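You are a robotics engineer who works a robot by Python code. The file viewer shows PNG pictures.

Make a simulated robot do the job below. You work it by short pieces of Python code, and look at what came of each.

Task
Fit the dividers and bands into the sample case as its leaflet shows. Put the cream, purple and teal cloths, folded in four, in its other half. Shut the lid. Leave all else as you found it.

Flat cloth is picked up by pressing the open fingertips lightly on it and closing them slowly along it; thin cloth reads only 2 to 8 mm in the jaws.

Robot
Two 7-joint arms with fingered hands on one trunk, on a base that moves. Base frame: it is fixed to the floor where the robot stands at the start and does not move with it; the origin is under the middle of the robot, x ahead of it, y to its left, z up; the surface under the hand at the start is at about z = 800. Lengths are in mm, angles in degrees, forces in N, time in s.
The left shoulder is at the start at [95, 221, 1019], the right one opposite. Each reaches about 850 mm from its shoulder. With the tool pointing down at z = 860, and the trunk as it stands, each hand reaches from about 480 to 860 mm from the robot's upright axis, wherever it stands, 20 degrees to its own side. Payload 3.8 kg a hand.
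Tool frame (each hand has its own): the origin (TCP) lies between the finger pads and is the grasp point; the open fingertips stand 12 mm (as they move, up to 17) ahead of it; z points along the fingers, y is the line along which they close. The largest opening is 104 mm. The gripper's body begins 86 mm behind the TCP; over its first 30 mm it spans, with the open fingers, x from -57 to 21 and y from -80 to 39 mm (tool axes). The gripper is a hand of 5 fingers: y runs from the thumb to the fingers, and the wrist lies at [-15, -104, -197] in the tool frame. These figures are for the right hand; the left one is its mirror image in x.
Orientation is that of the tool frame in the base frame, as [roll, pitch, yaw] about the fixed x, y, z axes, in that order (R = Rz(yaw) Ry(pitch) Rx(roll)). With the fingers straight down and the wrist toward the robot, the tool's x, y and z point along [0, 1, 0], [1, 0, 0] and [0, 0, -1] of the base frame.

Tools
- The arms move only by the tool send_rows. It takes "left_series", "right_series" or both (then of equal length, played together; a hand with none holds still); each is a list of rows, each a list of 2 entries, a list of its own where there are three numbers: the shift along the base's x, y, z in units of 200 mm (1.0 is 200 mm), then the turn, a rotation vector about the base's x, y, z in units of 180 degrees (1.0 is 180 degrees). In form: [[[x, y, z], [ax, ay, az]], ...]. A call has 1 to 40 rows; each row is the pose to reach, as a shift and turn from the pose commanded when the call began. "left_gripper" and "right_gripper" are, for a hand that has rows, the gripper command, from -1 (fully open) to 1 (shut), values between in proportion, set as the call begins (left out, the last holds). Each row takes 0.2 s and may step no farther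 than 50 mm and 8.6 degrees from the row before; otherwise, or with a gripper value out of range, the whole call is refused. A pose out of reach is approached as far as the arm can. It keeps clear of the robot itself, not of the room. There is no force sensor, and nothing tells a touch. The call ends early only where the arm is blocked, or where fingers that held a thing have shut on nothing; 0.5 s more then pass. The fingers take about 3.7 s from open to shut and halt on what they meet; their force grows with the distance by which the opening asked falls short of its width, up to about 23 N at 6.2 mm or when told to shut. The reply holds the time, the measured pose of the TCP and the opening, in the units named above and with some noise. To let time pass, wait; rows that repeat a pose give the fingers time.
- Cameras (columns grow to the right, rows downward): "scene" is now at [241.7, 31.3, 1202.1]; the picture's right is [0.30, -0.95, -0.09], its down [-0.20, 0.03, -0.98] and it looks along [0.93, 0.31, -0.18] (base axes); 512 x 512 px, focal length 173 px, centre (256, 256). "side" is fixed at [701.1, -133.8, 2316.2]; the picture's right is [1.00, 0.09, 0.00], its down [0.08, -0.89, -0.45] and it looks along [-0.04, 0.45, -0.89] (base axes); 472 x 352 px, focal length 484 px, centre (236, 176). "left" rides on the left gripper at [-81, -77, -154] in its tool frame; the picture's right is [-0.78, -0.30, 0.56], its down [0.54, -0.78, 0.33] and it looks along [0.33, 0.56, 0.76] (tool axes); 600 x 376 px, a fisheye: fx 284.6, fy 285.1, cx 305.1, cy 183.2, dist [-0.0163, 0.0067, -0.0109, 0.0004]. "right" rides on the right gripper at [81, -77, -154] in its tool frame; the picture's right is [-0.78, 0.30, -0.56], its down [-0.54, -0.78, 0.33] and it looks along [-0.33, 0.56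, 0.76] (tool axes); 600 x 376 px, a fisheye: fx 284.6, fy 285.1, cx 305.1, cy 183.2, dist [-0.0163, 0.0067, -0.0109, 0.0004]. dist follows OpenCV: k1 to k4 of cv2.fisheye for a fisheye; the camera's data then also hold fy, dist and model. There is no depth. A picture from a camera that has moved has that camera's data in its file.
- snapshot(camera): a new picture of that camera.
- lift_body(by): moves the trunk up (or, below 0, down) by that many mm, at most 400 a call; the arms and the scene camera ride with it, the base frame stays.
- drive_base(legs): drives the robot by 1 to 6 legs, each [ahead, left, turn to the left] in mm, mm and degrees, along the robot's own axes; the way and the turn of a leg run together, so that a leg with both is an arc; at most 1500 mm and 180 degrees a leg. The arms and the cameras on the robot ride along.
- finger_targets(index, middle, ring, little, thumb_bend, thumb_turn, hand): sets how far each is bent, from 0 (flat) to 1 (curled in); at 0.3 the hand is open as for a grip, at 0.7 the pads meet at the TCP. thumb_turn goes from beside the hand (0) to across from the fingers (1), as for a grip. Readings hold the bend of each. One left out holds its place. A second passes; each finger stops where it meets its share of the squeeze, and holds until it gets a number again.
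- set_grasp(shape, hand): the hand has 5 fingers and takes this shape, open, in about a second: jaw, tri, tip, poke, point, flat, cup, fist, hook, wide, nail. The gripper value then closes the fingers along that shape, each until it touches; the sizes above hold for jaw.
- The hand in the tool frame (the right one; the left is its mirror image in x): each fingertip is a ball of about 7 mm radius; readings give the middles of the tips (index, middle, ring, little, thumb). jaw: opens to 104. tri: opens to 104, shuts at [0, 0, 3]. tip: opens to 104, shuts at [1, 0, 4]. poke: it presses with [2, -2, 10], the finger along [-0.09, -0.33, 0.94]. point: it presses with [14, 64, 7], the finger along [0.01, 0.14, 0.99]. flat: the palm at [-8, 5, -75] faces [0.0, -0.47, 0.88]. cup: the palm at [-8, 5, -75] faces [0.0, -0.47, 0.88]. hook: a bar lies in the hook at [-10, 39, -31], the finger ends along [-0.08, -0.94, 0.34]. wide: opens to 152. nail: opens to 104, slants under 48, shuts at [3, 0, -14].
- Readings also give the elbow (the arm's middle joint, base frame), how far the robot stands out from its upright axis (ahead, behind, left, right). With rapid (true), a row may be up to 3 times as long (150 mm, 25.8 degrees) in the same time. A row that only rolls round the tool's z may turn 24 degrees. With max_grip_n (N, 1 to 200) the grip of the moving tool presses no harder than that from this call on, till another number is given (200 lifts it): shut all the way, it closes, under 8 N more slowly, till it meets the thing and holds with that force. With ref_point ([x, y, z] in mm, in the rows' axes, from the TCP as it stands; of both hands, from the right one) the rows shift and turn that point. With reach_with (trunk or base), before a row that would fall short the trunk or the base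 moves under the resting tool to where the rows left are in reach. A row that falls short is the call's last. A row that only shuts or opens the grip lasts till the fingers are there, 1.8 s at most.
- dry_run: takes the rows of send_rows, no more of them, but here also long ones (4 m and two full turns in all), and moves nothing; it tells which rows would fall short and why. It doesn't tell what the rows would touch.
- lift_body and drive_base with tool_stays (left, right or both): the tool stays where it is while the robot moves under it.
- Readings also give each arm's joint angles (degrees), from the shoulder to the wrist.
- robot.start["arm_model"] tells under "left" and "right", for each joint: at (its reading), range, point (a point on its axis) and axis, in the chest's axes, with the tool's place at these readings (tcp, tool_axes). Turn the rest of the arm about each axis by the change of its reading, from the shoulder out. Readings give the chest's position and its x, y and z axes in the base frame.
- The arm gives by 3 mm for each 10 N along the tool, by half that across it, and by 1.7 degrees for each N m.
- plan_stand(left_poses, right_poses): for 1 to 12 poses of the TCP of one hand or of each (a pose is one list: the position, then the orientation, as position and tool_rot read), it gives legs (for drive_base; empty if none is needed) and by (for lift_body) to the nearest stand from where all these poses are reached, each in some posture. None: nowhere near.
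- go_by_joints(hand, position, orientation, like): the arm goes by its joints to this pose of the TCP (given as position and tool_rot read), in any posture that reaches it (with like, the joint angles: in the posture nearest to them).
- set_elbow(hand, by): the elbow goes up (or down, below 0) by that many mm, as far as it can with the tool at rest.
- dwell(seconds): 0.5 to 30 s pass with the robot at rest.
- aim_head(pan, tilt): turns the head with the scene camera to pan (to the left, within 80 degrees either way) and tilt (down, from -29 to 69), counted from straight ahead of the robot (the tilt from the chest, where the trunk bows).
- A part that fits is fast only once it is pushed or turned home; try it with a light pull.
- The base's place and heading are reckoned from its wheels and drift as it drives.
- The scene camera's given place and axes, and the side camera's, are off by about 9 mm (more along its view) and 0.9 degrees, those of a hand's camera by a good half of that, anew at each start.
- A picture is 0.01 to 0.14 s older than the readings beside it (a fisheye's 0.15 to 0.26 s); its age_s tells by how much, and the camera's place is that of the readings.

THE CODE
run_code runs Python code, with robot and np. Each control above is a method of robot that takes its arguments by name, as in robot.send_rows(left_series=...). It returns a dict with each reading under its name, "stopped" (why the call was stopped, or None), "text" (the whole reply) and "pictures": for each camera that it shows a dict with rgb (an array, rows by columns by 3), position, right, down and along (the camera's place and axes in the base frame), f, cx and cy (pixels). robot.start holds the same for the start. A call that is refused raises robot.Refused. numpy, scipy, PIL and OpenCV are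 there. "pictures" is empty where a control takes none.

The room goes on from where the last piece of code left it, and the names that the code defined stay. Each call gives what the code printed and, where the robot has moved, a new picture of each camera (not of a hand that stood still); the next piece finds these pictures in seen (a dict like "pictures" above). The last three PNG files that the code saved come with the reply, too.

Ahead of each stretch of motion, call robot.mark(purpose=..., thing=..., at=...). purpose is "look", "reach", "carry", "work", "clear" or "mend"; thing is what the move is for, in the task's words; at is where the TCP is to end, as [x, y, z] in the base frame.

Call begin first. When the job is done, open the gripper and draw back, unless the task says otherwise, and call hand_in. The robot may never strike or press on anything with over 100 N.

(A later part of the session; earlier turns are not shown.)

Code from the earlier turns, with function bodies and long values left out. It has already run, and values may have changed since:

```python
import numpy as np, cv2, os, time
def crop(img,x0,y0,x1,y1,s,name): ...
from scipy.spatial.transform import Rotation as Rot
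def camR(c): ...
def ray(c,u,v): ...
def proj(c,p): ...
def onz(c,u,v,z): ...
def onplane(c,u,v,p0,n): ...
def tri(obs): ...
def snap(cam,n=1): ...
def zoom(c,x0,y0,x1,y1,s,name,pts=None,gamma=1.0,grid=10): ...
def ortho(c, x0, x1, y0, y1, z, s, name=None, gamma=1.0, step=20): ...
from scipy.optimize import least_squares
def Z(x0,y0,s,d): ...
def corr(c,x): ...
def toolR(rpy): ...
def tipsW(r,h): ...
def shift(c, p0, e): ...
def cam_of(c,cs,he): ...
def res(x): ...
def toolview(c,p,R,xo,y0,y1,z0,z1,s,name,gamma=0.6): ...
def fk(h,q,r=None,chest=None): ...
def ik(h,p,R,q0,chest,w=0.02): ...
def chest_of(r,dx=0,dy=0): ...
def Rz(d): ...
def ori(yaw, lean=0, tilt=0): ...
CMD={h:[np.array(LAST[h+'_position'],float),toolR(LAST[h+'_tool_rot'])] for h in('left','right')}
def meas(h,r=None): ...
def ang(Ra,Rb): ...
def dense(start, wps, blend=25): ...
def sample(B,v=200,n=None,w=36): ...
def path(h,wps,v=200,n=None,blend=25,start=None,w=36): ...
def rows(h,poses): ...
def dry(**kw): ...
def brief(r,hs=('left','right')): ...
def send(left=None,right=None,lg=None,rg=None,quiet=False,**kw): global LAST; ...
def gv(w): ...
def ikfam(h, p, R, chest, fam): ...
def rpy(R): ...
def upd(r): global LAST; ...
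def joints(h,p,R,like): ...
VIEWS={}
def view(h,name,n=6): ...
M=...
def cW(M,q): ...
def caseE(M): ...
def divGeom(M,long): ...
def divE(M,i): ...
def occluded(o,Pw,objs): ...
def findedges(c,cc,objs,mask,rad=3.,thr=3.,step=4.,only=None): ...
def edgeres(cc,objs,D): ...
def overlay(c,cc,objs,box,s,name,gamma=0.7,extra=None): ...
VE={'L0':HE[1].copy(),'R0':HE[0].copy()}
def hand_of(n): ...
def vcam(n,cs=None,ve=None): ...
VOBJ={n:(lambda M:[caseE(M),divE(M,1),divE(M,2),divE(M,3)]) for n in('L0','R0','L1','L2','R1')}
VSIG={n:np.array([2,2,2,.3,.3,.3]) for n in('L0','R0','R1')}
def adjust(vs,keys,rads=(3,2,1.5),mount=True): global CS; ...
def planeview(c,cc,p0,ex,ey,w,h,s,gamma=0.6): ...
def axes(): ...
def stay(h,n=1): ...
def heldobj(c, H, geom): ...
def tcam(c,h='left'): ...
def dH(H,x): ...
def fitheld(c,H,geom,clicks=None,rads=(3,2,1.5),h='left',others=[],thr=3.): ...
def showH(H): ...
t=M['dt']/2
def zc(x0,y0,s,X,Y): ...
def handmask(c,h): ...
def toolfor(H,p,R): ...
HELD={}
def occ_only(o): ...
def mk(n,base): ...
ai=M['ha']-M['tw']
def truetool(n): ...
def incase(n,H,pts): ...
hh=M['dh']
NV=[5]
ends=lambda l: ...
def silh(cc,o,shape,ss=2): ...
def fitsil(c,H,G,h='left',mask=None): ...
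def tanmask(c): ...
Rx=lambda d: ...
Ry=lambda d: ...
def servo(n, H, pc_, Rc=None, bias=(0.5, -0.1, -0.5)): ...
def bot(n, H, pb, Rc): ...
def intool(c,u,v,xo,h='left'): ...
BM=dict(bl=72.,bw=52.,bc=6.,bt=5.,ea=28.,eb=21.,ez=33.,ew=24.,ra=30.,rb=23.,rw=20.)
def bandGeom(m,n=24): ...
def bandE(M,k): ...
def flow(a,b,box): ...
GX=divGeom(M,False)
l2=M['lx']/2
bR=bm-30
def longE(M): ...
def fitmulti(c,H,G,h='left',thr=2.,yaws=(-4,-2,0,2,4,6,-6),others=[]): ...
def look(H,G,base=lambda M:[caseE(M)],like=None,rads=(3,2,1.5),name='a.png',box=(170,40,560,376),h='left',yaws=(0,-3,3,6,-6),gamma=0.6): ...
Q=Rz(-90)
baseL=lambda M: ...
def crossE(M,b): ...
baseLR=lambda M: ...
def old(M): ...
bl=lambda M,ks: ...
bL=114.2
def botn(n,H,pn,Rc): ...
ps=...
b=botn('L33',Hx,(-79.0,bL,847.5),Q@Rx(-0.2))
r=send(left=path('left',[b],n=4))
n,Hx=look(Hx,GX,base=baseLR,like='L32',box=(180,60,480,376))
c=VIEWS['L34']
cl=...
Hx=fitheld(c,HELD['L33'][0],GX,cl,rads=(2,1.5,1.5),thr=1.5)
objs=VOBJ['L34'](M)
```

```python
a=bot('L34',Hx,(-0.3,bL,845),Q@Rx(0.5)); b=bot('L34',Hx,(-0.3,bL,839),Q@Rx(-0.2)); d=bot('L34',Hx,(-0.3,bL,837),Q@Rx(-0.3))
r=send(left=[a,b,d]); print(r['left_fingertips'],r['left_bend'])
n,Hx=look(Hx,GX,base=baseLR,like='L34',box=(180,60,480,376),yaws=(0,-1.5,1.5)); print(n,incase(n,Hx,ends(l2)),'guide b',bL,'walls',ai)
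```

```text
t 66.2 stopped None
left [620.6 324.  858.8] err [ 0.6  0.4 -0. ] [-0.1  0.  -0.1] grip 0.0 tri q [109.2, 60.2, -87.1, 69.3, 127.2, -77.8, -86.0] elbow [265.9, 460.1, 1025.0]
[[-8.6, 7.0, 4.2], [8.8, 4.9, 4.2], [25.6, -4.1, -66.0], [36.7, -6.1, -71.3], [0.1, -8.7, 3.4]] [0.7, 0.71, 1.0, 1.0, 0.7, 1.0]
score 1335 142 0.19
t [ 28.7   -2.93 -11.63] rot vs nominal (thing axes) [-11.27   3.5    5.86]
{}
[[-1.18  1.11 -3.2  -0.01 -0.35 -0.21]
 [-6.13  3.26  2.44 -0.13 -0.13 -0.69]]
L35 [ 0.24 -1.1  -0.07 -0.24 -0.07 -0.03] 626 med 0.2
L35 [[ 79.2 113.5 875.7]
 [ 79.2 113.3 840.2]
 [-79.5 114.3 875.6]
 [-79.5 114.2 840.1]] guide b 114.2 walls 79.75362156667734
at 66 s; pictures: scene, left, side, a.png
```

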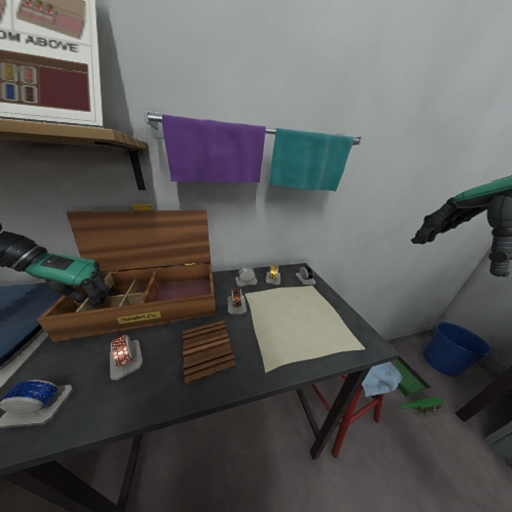

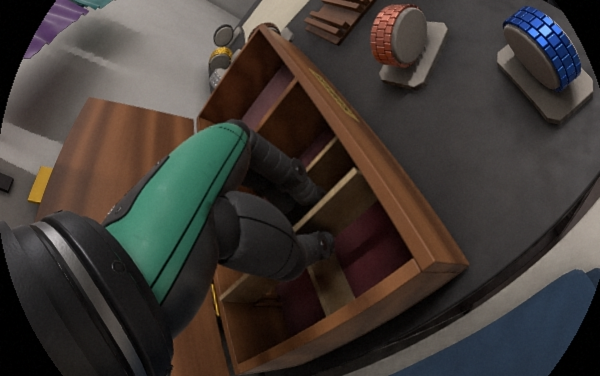

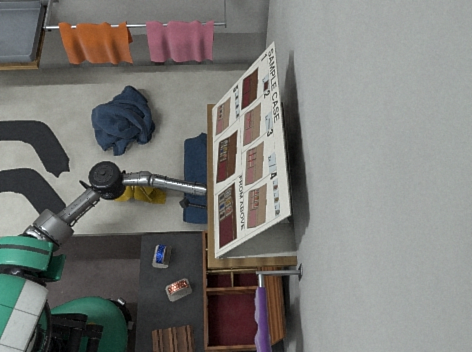

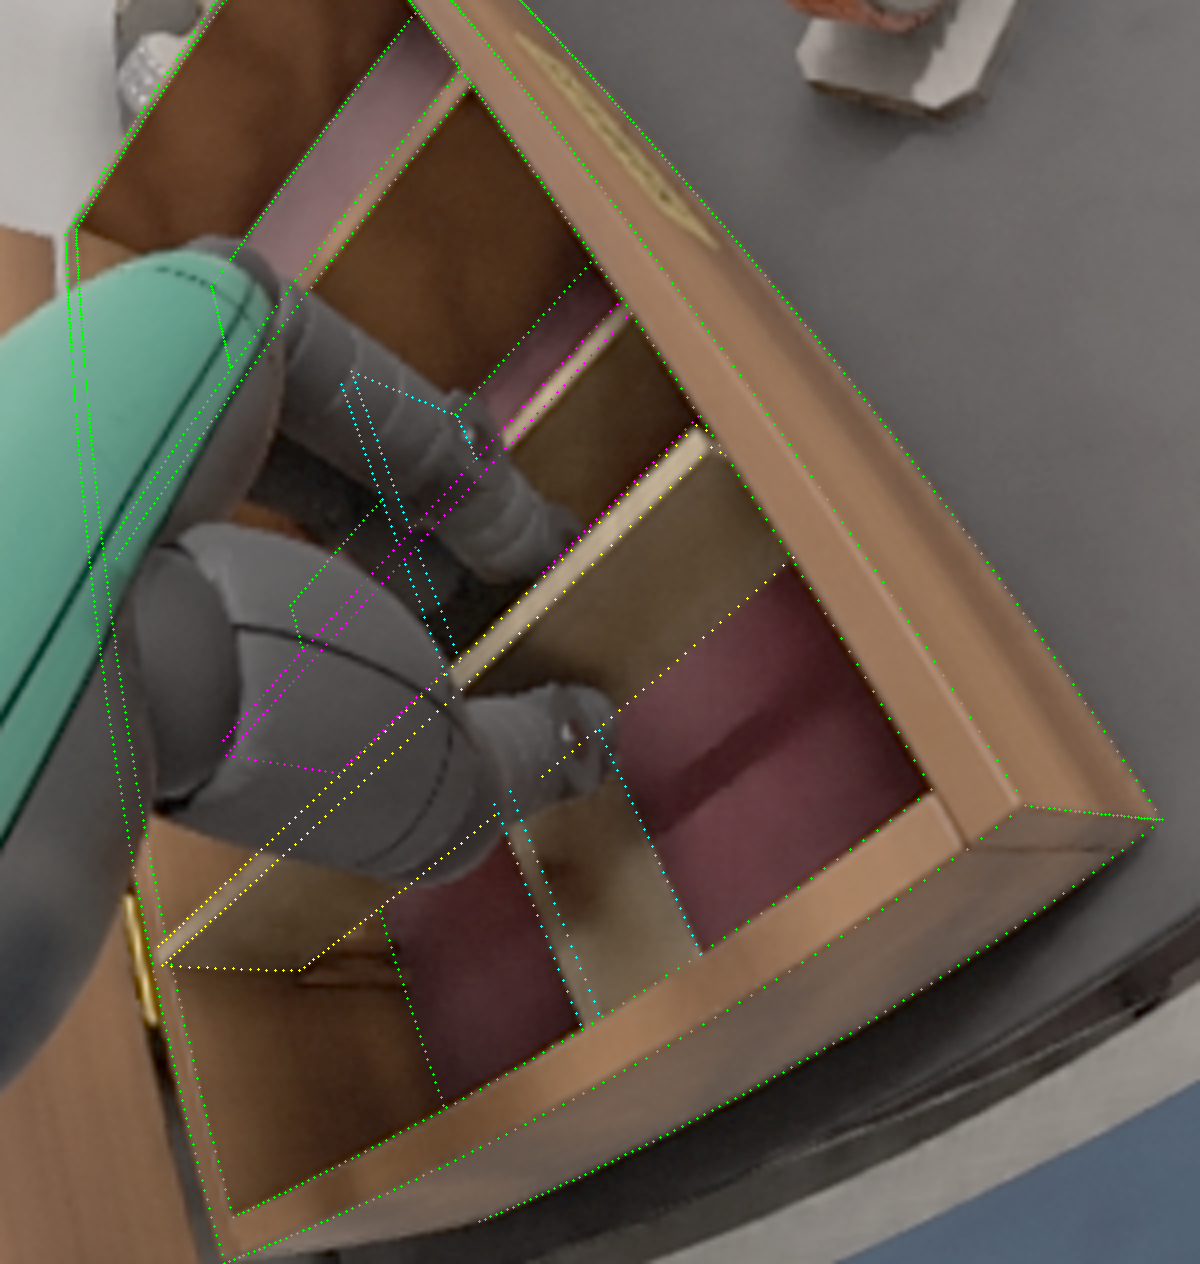

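```python
VE['L35']=VE['L34'].copy()
b=bot('L35',Hx,(-0.3,bL,807.5),Q)
r=send(left=path('left',[b],n=7)); print(r['left_fingertips'],r['left_bend'])
baseAll=lambda M:[caseE(M),longE(M),crossE(M,bR-0.5),crossE(M,bL)]
n,_=look(None,None,base=baseAll,like='L34',box=(180,60,480,376))
```

```text
t 67.8 stopped None
left [620.6 322.8 829.9] err [ 0.8 -0.3  0.9] [-0.2 -0.  -0.3] grip 0.0 tri q [105.6, 60.8, -86.8, 70.3, 127.1, -74.6, -88.0] elbow [264.2, 461.9, 1015.0]
[[-8.6, 7.0, 4.2], [8.8, 4.9, 4.2], [25.6, -4.1, -66.0], [36.7, -6.1, -71.3], [0.1, -8.7, 3.4]] [0.7, 0.7, 1.0, 1.0, 0.7, 1.0]
{}
[[-1.18  1.11 -3.2  -0.01 -0.35 -0.21]
 [-6.13  3.26  2.44 -0.13 -0.13 -0.69]]
L36 [-0.12  0.28  0.23 -0.19  0.48 -0.  ] 646 med 0.23
at 68 s; pictures: scene, left, side, a.png
```

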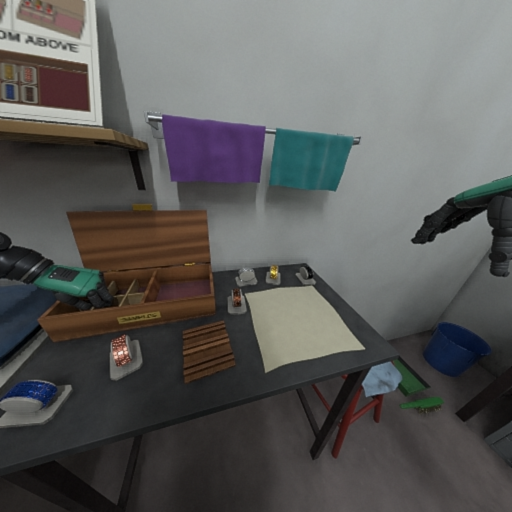

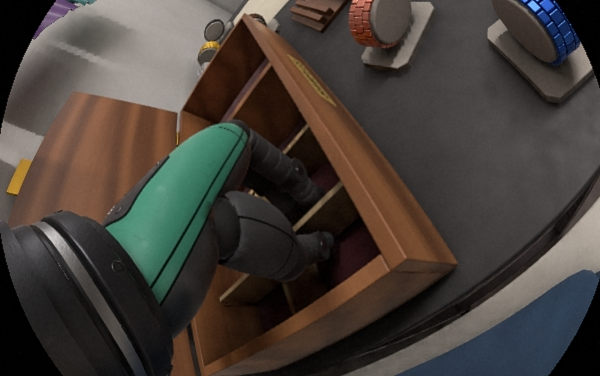

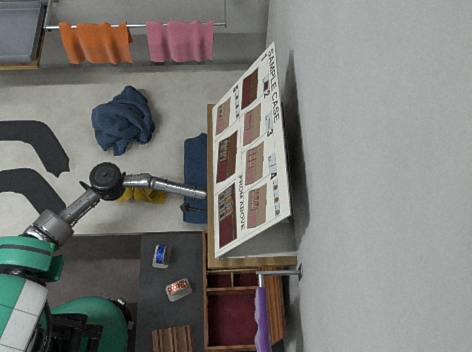

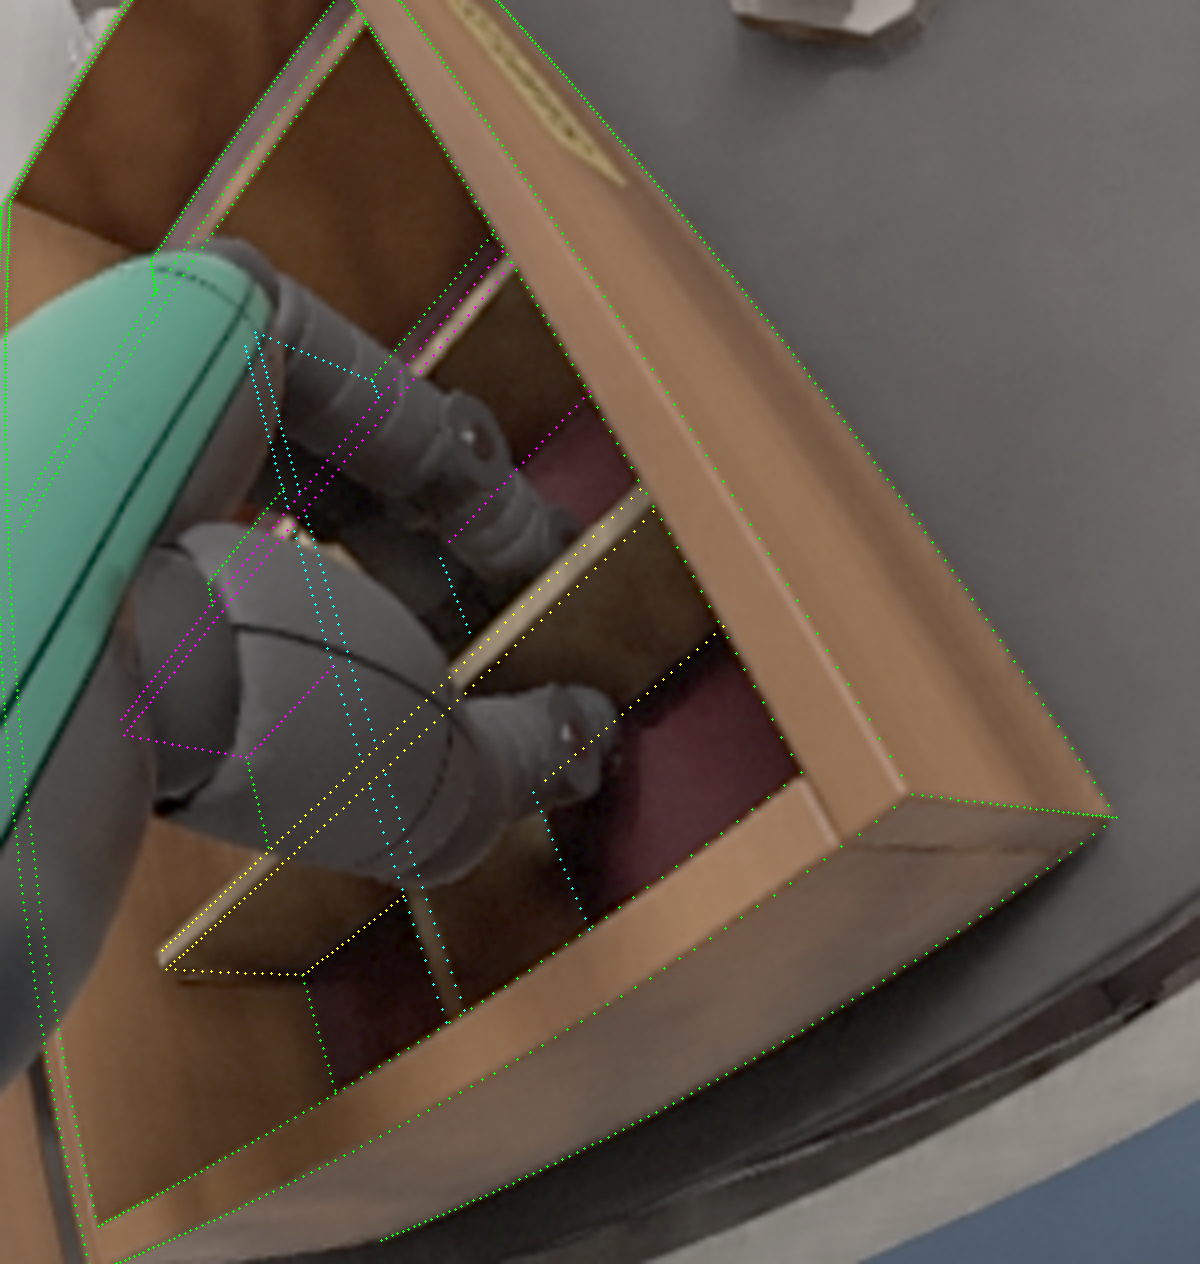

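```python
GB=bandGeom(M)
def bandgrip(k,lean=15,tilt=0,flip=0,hz=39.5,dz=1.2):
    yaw=M[k+'t']-90+flip; R=ori(yaw,lean,tilt); g=np.array([M[k+'x'],M[k+'y'],M['zt']+hz+dz])
    return g-R@np.array([0,-0.5,3.3])-[0.4,-0.2,-0.4],R
def Hband(k,flip=0):
    p,R=meas('left'); return (R.T@Rz(M[k+'t']+flip),R.T@(np.array([M[k+'x'],M[k+'y'],M['zt']])-p))
def showB(H,lean=15):
    with np.printoptions(precision=2): print('band in tool: grip point',H[0].T@(np.array([0,-.5,3.3])-H[1]),'turn',np.degrees(Rot.from_matrix(ori(-90,lean)@H[0]).as_rotvec()))
p,R=CMD['left']; p=p+[0,0,1.3]
robot.mark(purpose='clear',thing='second cross divider',at=[620,323,900])
send(left=[(p,R)]*2,lg=gv(46),quiet=True)
pg,Rg=bandgrip('rose',15,3)
robot.mark(purpose='reach',thing='rose-gold band',at=pg.tolist())
ps=path('left',[(p+[0,0,80],R),(pg+[10,10,62],Rg),(pg+[0,0,35],Rg),(pg,Rg)],v=220,blend=15); print(len(ps),dry(left=ps))
r=send(left=ps); print(r['left_fingertips'])
NV[0]=40; c=view('left','L40'); Hb=Hband('rose'); showB(Hb)
Hb=fitheld(c,Hb,GB,rads=(4,3,2,1.5)); showB(Hb)
overlay(c,tcam(c),[heldobj(c,Hb,GB)],(240,120,440,320),6,'a.png')
S5=snap('scene',6); zoom(S5,30,230,230,370,6,'b.png',gamma=0.7)
```

```text
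9 every row is in reach
left fingertips at the last pose, as now bent (base frame): [[495.0, 182.0, 843.0], [510.0, 191.0, 848.0], [495.0, 214.0, 914.0], [502.0, 221.0, 923.0], [482.0, 222.0, 844.0]]
t 71.3 stopped None
left [491.6 202.9 848.3] err [-0.2  0.3 -0.1] [-0.1 -0.2 -0.1] grip 44.7 tri q [110.8, 82.9, -89.9, 130.4, 88.4, -50.0, -16.7] elbow [160.9, 507.0, 1022.1]
[[-9.0, 29.8, 4.4], [8.6, 30.2, 3.5], [25.0, -7.0, -55.1], [35.3, -10.1, -62.6], [-0.1, -30.5, 3.8]]
band in tool: grip point [-0.3   0.75 41.  ] turn [3.09 0.1  0.86]
n 172 med 0.37 sd [0.22 0.17 0.33 0.17 0.44 0.22]
band in tool: grip point [ 2.23  0.26 39.91] turn [ 2.47 -4.6   1.77]
at 71 s; pictures: scene, left, side, a.png, b.png
```

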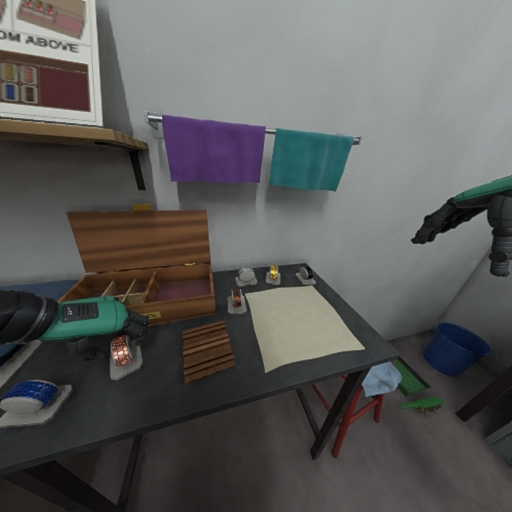

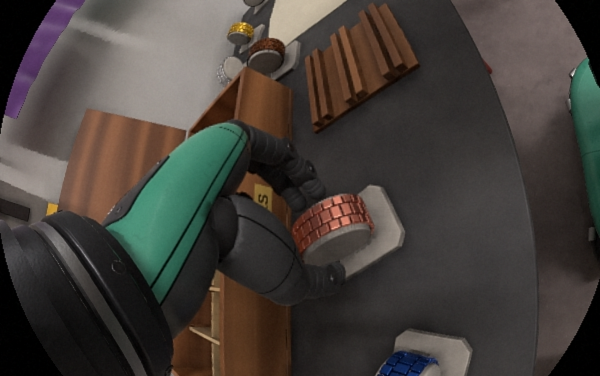

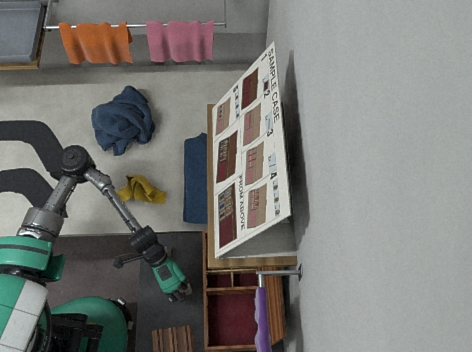

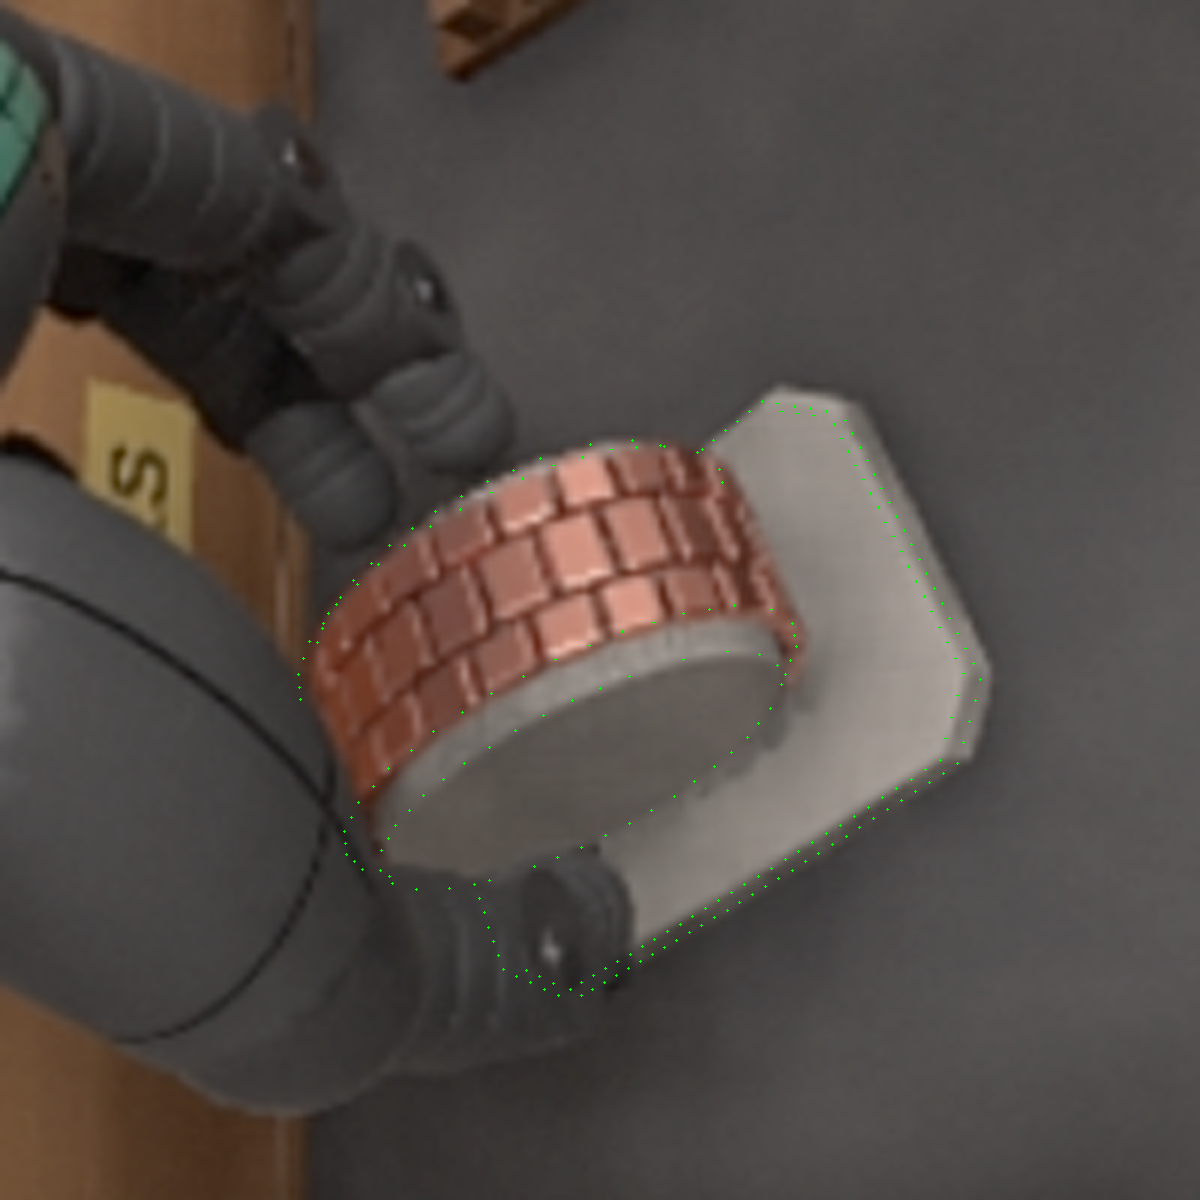

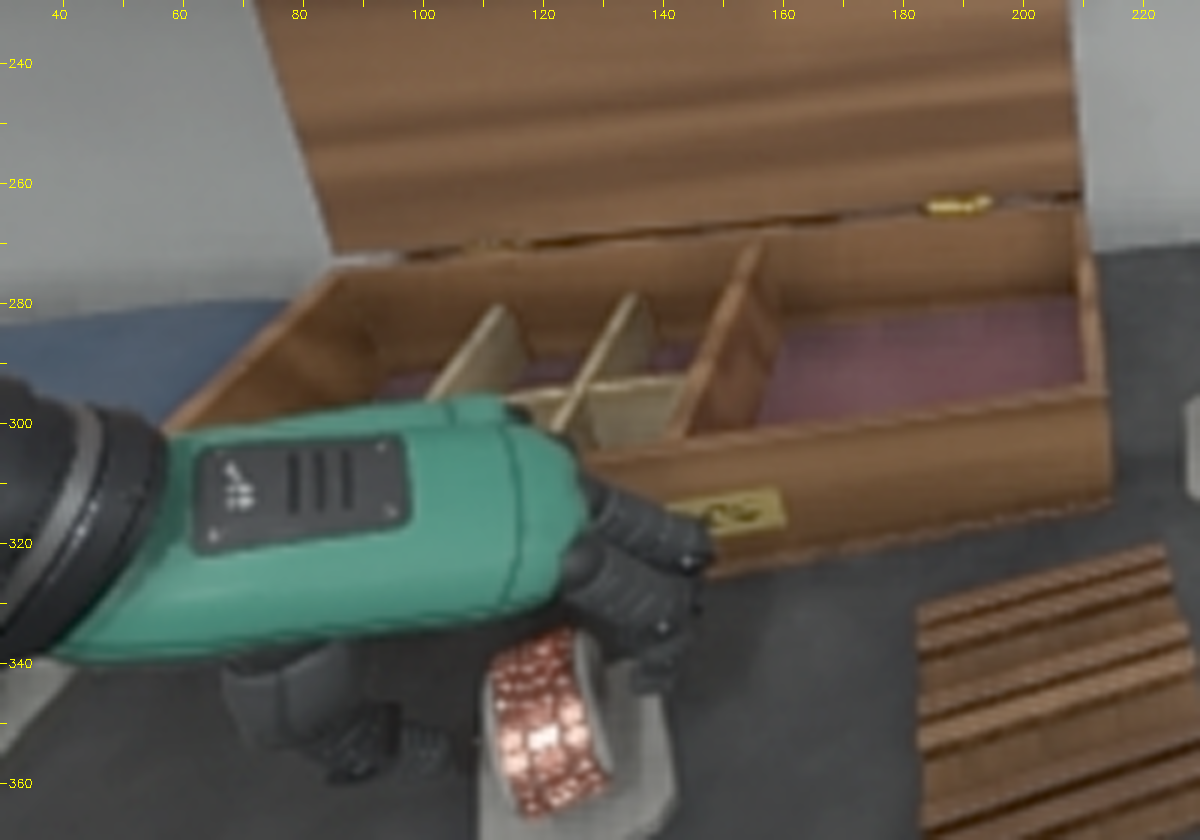

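```python
VOBJ['L40']=lambda M:[caseE(M)]+bl(M,['rose','blue']); VSIG['L40']=np.array([2,2,2,.4,.4,.4]); VE['L40']=np.array([0,0,-1.,0,0,0])
a_,b_,c_,t_=M['bl']/2,M['bw']/2,M['bc'],M['bt']
cl=[((-a_+c_,-b_,t_),zc(240,120,6,776,392)),((-a_,-b_+c_,t_),zc(240,120,6,838,408)),((-a_,b_-c_,t_),zc(240,120,6,972,682)),((-a_+c_,b_,t_),zc(240,120,6,950,752)),((-a_,b_-c_,0),zc(240,120,6,992,672)),((-a_+c_,b_,0),zc(240,120,6,970,762))]
o=bandE(M,'rose'); cc=vcam('L40'); print(proj(cc,np.array([q for q,_ in cl])@o[2].T+o[3])-np.array([u for _,u in cl]))
overlay(c,cc,VOBJ['L40'](M),(240,120,440,320),6,'a.png')
adjust(['L40'],[],rads=(3,2),mount=False)
adjust(['L40','L20','L21','Lx1','L1'],list(BM)+['rosex','rosey','roset'],rads=(2,1.5,1.5),mount=False)
overlay(c,vcam('L40'),VOBJ['L40'](M),(240,120,440,320),6,'b.png')
```

```text
[[-2.9  0.7]
 [-2.9 -0.3]
 [-3.3 -1.1]
 [-3.5  1.8]
 [-3.2  1.2]
 [-3.3  0.5]]
{}
[[-1.18  1.11 -3.2  -0.01 -0.35 -0.21]
 [-6.13  3.26  2.44 -0.13 -0.13 -0.69]]
L40 [ 1.75  1.05 -0.25 -0.12  0.37 -0.02] 326 med 0.29
{'bl': 74.76, 'bw': 52.81, 'bc': 7.07, 'bt': 5.0, 'ea': 26.61, 'eb': 18.88, 'ez': 29.15, 'ew': 27.93, 'ra': 30.44, 'rb': 22.86, 'rw': 21.25, 'rosex': 492.85, 'rosey': 203.22, 'roset': 29.54}
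[[-1.18  1.11 -3.2  -0.01 -0.35 -0.21]
 [-6.13  3.26  2.44 -0.13 -0.13 -0.69]]
L40 [ 1.87  1.26 -0.12 -0.18  0.49 -0.07] 302 med 0.21
L20 [ 1.25 -0.45 -1.21 -0.27  0.58  0.02] 770 med 0.19
L21 [ 0.28 -0.04 -0.19 -0.15  0.4   0.05] 720 med 0.17
Lx1 [-0.02 -0.24 -0.35  0.15 -0.    0.05] 656 med 0.21
L1 [ 1.24 -0.43 -0.79  0.08  0.06  0.06] 1016 med 0.14
at 71 s; pictures: a.png, b.png
```

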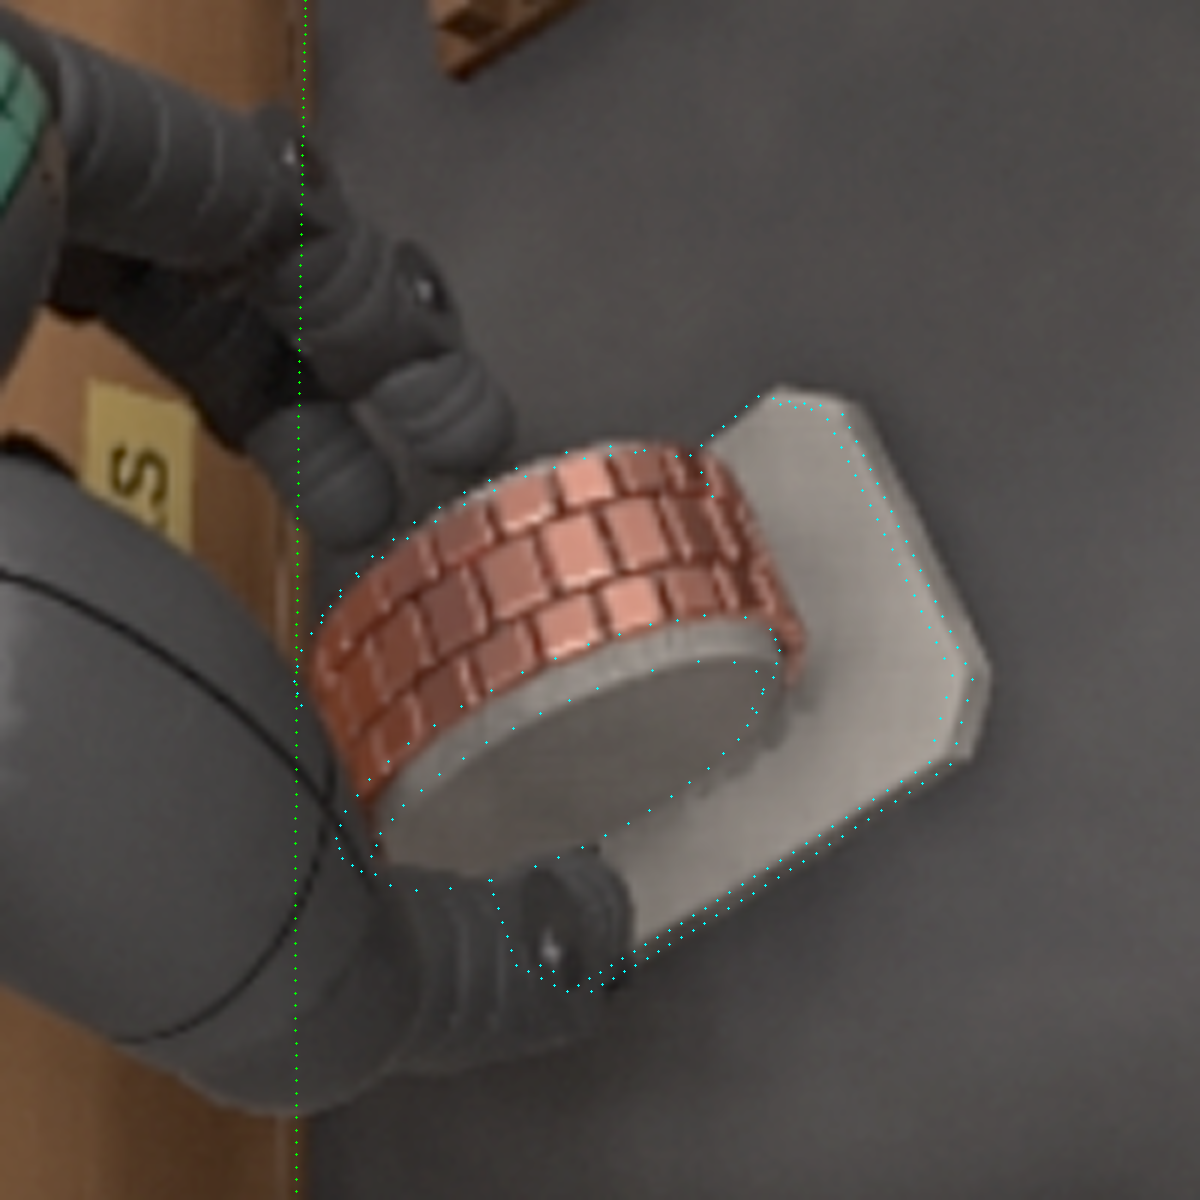

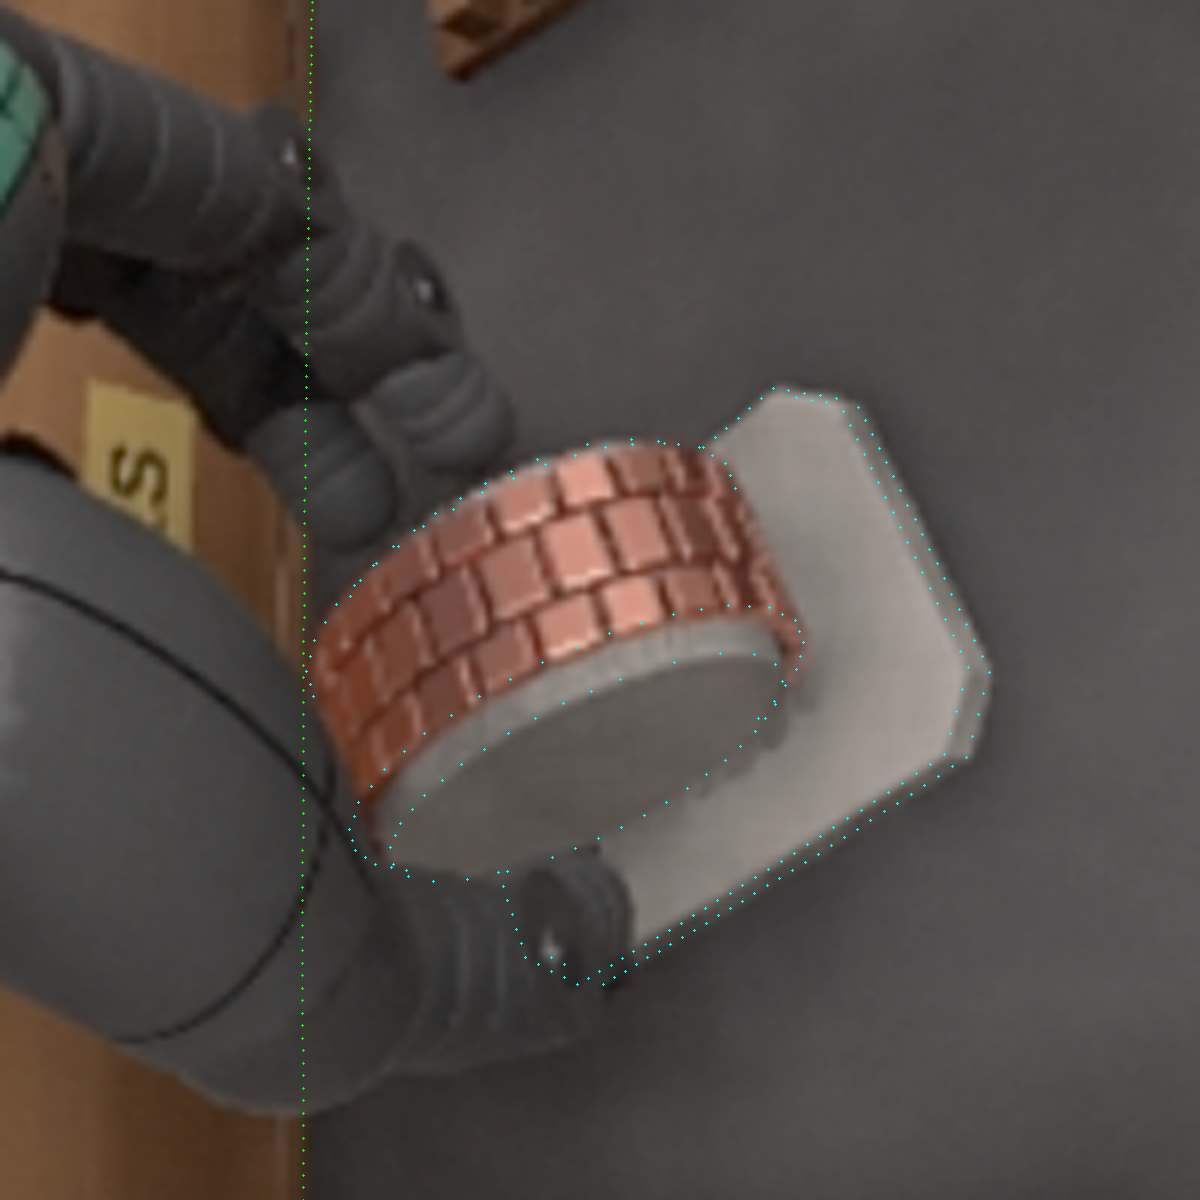

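```python
GB=bandGeom(M)
def Hworld(n,k,flip=0):
    p,R=truetool(n); return (R.T@Rz(M[k+'t']+flip),R.T@(np.array([M[k+'x'],M[k+'y'],M['zt']])-p))
Hb=Hworld('L40','rose'); showB(Hb)
gp=Hb[0].T@(np.array([0,-.5,3.3])-Hb[1]); dW=Rz(M['roset'])@(np.array([0,0,39.5])-gp)
p,R=CMD['left']; send(left=[(p+dW,R)],lg=1,max_grip_n=10,quiet=True)
r=send(left=stay('left',1)); print(r['left_fingertips'],r['left_bend'])
Hb=(Hb[0],Hb[1]-R.T@dW)
def handmask(c,h):
    m=np.zeros(c['rgb'].shape[:2],np.uint8); sg=1 if h=='left' else -1
    poly=np.array([(0,212),(100,216),(152,155),(185,133),(215,122),(240,120),(250,135),(249,170),(243,193),(236,230),(219,262),(205,300),(188,330),(172,340),(170,376),(0,376)])
    if h=='right': poly=np.c_[625-poly[:,0],poly[:,1]+np.where(poly[:,1]<250,10,6)]
    cv2.fillPoly(m,[poly.astype(np.int32)],1); m=cv2.dilate(m,np.ones((7,7),np.uint8))
    cc=tcam(c,h); T=c['tips']
    base=[(-9*sg,32,-72),(9*sg,32,-72),(28*sg,30,-70),(46*sg,28,-72),(0,-24,-88)]
    for i in range(5):
        b=np.array(base[i],float); mid=(b+T[i])/2+([0,5,0] if i<4 else [0,-10,0])
        for p0,p1,r0,r1 in((b,mid,16 if i==4 else 11,14 if i==4 else 11),(mid,T[i],12 if i==4 else 11,7.5)):
            for s in np.linspace(0,1,12):
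                p=c['tp']+c['tR']@(p0+(p1-p0)*s); uv=proj(cc,p); rr=(r0+(r1-r0)*s)/np.linalg.norm(p-cc['position'])*290+2
                cv2.circle(m,(int(uv[0]),int(uv[1])),int(rr),1,-1)
    yy,xx=np.mgrid[:376,:600]; m[np.hypot(xx-305,yy-183)>298]=1
    return m>0
def fitband(c,H,others=[],N=10,seed=0,pos_sd=1.5,rot_sd=3.):
    cc=tcam(c); mk_=handmask(c,'left'); rng=np.random.default_rng(seed); res_=[]
    g0=np.array([0,-.5,3.3]); piv=H[0].T@(g0-H[1])
    for it in range(N):
        x=np.zeros(6) if it==0 else np.r_[rng.normal(0,.7,3),rng.normal(0,rot_sd,3)]
        Rr=Rot.from_rotvec(np.radians(x[3:])).as_matrix(); Hh=(H[0]@Rr,H[1]+H[0]@(piv-Rr@piv+x[:3]))
        for rad in(4,2.5,1.5):
            D=findedges(c,cc,[heldobj(c,Hh,GB)]+others,mk_,rad=rad,step=2.5,only=[0],thr=2.5); wt=np.sqrt(np.minimum(D[:,7],20)/20)
            def f(x):
                Hn=dH(Hh,x); r=edgeres(cc,[heldobj(c,Hn,GB)],D)
                return np.r_[wt*np.sign(r)*np.sqrt(.32*np.log1p(r*r/.32))/.5,x/6,((Hn[0]@piv+Hn[1])-g0)/pos_sd]
            Hh=dH(Hh,least_squares(f,np.zeros(6)).x)
        r=edgeres(cc,[heldobj(c,Hh,GB)],D); res_.append(((np.exp(-r*r/.4)*np.minimum(D[:,7],30)).sum(),Hh))
    res_.sort(key=lambda a:-a[0]); print('scores',[round(a[0]) for a in res_]); return res_[0][1]
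c=view('left','L41'); Hb=fitband(c,Hb); showB(Hb)
tmp=dict(c); tmp['rgb']=np.where(handmask(c,'left')[...,None],c['rgb']//4*3+np.array([30,0,0],np.uint8),c['rgb'])
overlay(tmp,tcam(c),[heldobj(c,Hb,GB)],(240,120,440,320),5,'a.png')
```

```text
band in tool: grip point [ 1.84  0.84 40.87] turn [ 3.01 -0.41  0.62]
t 72.9 stopped None
left [490.6 201.  846.5] err [-0.1  0.1 -0.5] [-0.  -0.1 -0.1] grip 22.3 tri q [110.7, 82.8, -90.0, 130.7, 88.0, -49.9, -16.2] elbow [160.9, 507.0, 1022.1]
[[-8.8, 17.9, 4.0], [7.5, 17.7, 4.2], [24.9, -6.9, -60.4], [35.5, -7.7, -65.7], [0.1, -20.3, 2.8]] [0.61, 0.62, 0.98, 0.99, 0.61, 1.0]
scores [2774, 2770, 2769, 2768, 2768, 2767, 2767, 2767, 2766, 2748]
band in tool: grip point [-0.66 -0.81 38.34] turn [3.33 0.29 0.67]
at 73 s; pictures: scene, left, side, a.png
```

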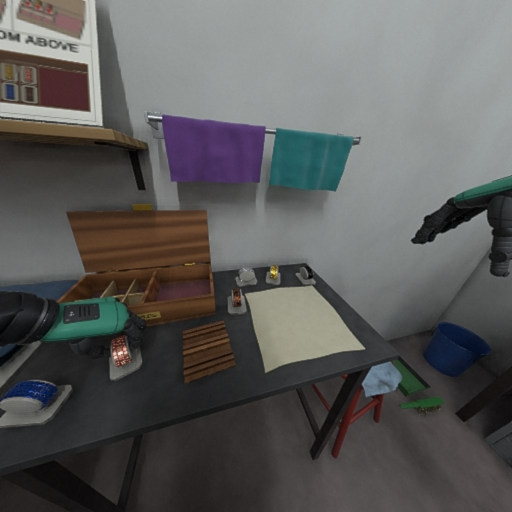

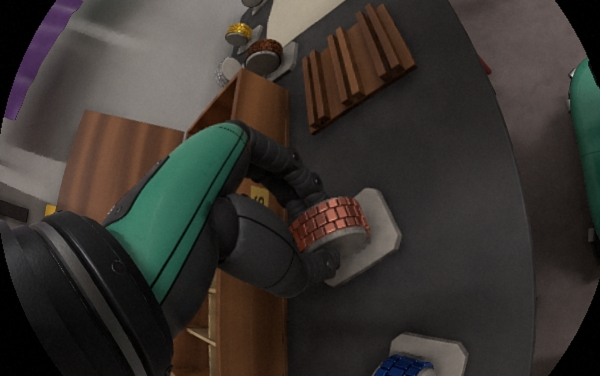

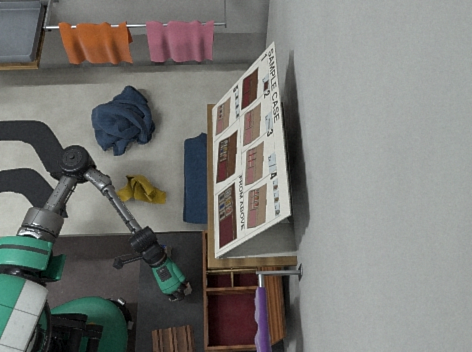

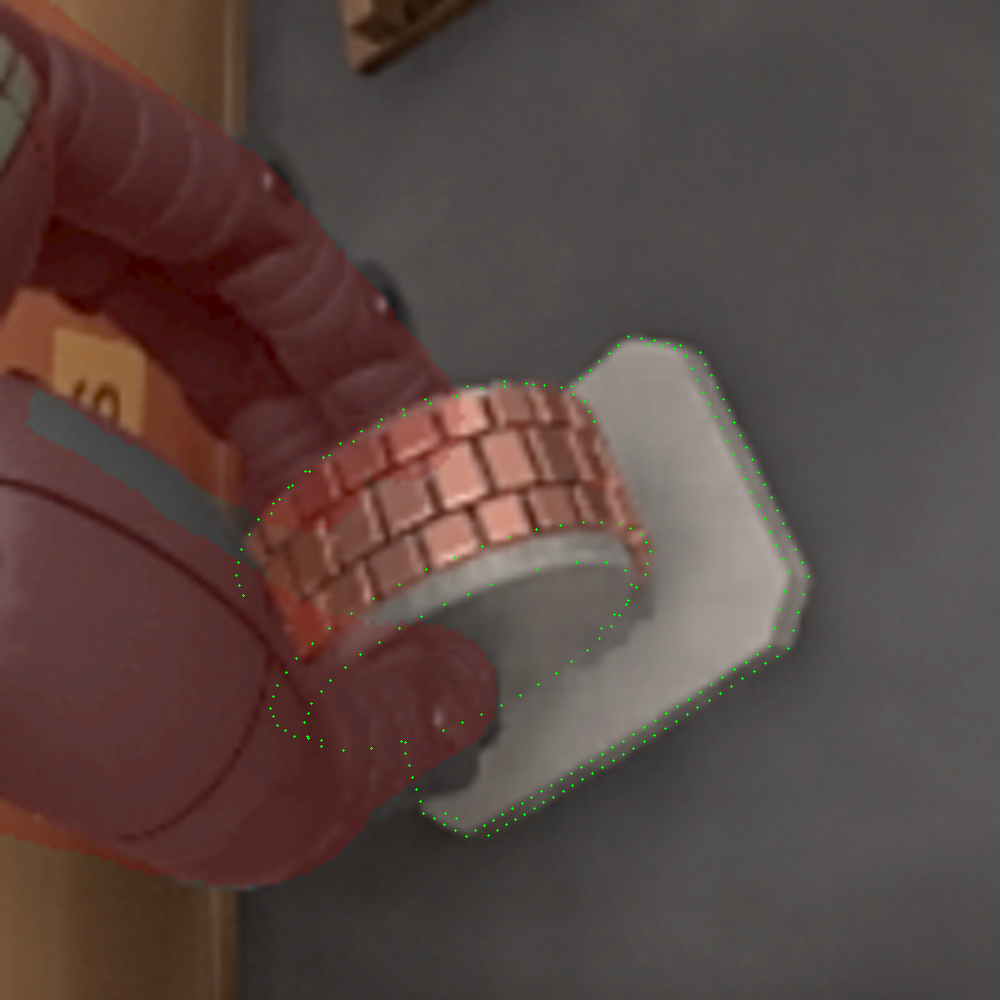

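```python
CELL=dict(rose=(41.2,23.4),gold=(41.2,83.8),silver=(41.2,144.3),brown=(-41.2,23.4),blue=(-41.2,83.8),black=(-41.2,144.3))
def corners():
    a,b,c_=M['bl']/2,M['bw']/2,M['bc']; return [(a-c_,b,0),(-a+c_,b,0),(a-c_,-b,0),(-a+c_,-b,0),(a,0,0),(-a,0,0)]
PLACED=[]
def cellE(M,k): return GB[0],GB[1],Rz(M['cth']),cW(M,(*CELL[k],M['zf']))
def baseNow(M): return baseAll(M)+[(GB[0][:0],)+cellE(M,k)[1:] for k in PLACED]
def lookb(H,like,box=(200,90,480,360),rads=(3,2,1.5),N=8):
    NV[0]+=1; n='L%d'%NV[0]; c=view('left',n); VE[n]=VE[like].copy() if isinstance(like,str) else np.array(like,float)
    HELD[n]=(H,GB); VOBJ[n]=mk(n,baseNow); VSIG[n]=np.array([3,3,3,.7,.7,.7])
    import io,contextlib
    with contextlib.redirect_stdout(io.StringIO()): adjust([n],[],rads=rads,mount=False)
    # the case as the told camera sees it hides parts of the band
    p,R=truetool(n); T=c['tR']@R.T
    oth=[(o[0][:0],o[1],T@o[2],c['tp']+T@(o[3]-p)) for o in baseAll(M)]
    H=fitband(c,H,others=oth,N=N); showB(H); HELD[n]=(H,GB)
    objs=VOBJ[n](M); objs[-1]=(GB[0],GB[1])+objs[-1][2:]
    overlay(c,vcam(n),objs,box,1100/(box[2]-box[0]),'a.png',gamma=0.55)
    C=incase(n,H,corners()); ctr=incase(n,H,[(0,0,0)])[0]; Rb=Rz(M['cth']).T@R@H[0]
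    with np.printoptions(precision=2): print(n,'VE',VE[n],'base middle',ctr,'turn',np.degrees(Rot.from_matrix(Rb).as_rotvec())); print(' left edge b',C[:2,1],'right edge b',C[2:4,1],'ends a',C[4:,0],'z',C[:,2])
    return n,H
k='rose'; a0,b0=CELL[k]; Rth=Rz(M['cth']); pt=cW(M,(a0-2,b0+2,0))
robot.mark(purpose='carry',thing='rose-gold band',at=[pt[0],pt[1],852])
p,R=CMD['left']
w=[(p+[0,0,84],R),toolfor(Hb,[pt[0]-20,pt[1]-3,890],Rth),toolfor(Hb,[pt[0],pt[1],888],Rth),toolfor(Hb,[pt[0],pt[1],879],Rth)]
ps=path('left',w,v=190,blend=14); print(len(ps),dry(left=ps))
r=send(left=ps); print(r['left_fingertips'])
n,Hb=lookb(Hb,[0.5,0,-1.5,-.2,.4,0],rads=(4,3,2,1.5))
```

```text
10 every row is in reach
left fingertips at the last pose, as now bent (base frame): [[691.0, 224.0, 915.0], [707.0, 227.0, 920.0], [703.0, 255.0, 984.0], [712.0, 258.0, 993.0], [694.0, 263.0, 916.0]]
t 75.4 stopped None
left [695.8 243.3 919.7] err [-0.2 -0.2 -0.8] [ 0.  -0.  -0.2] grip 22.2 tri q [112.2, 43.6, -81.7, 57.5, 120.0, -74.6, -75.3] elbow [325.0, 401.2, 1042.9]
[[-8.8, 17.9, 4.0], [7.5, 17.7, 4.2], [24.6, -5.2, -64.7], [36.8, -4.4, -69.6], [0.1, -20.3, 2.8]]
scores [2568, 2553, 2552, 2548, 2546, 2545, 2538, 2535]
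band in tool: grip point [-0.02 -0.88 38.26] turn [3.67 0.73 0.81]
L41 VE [ 0.77 -0.65 -2.09 -0.2   0.7   0.02] base middle [ 38.22  24.74 876.15] turn [ 0.29  1.15 -0.01]
 left edge b [51.15 51.15] right edge b [-1.66 -1.66] ends a [75.59  0.85] z [875.67 876.89 875.41 876.62 875.4  876.9 ]
at 75 s; pictures: scene, left, side, a.png
```

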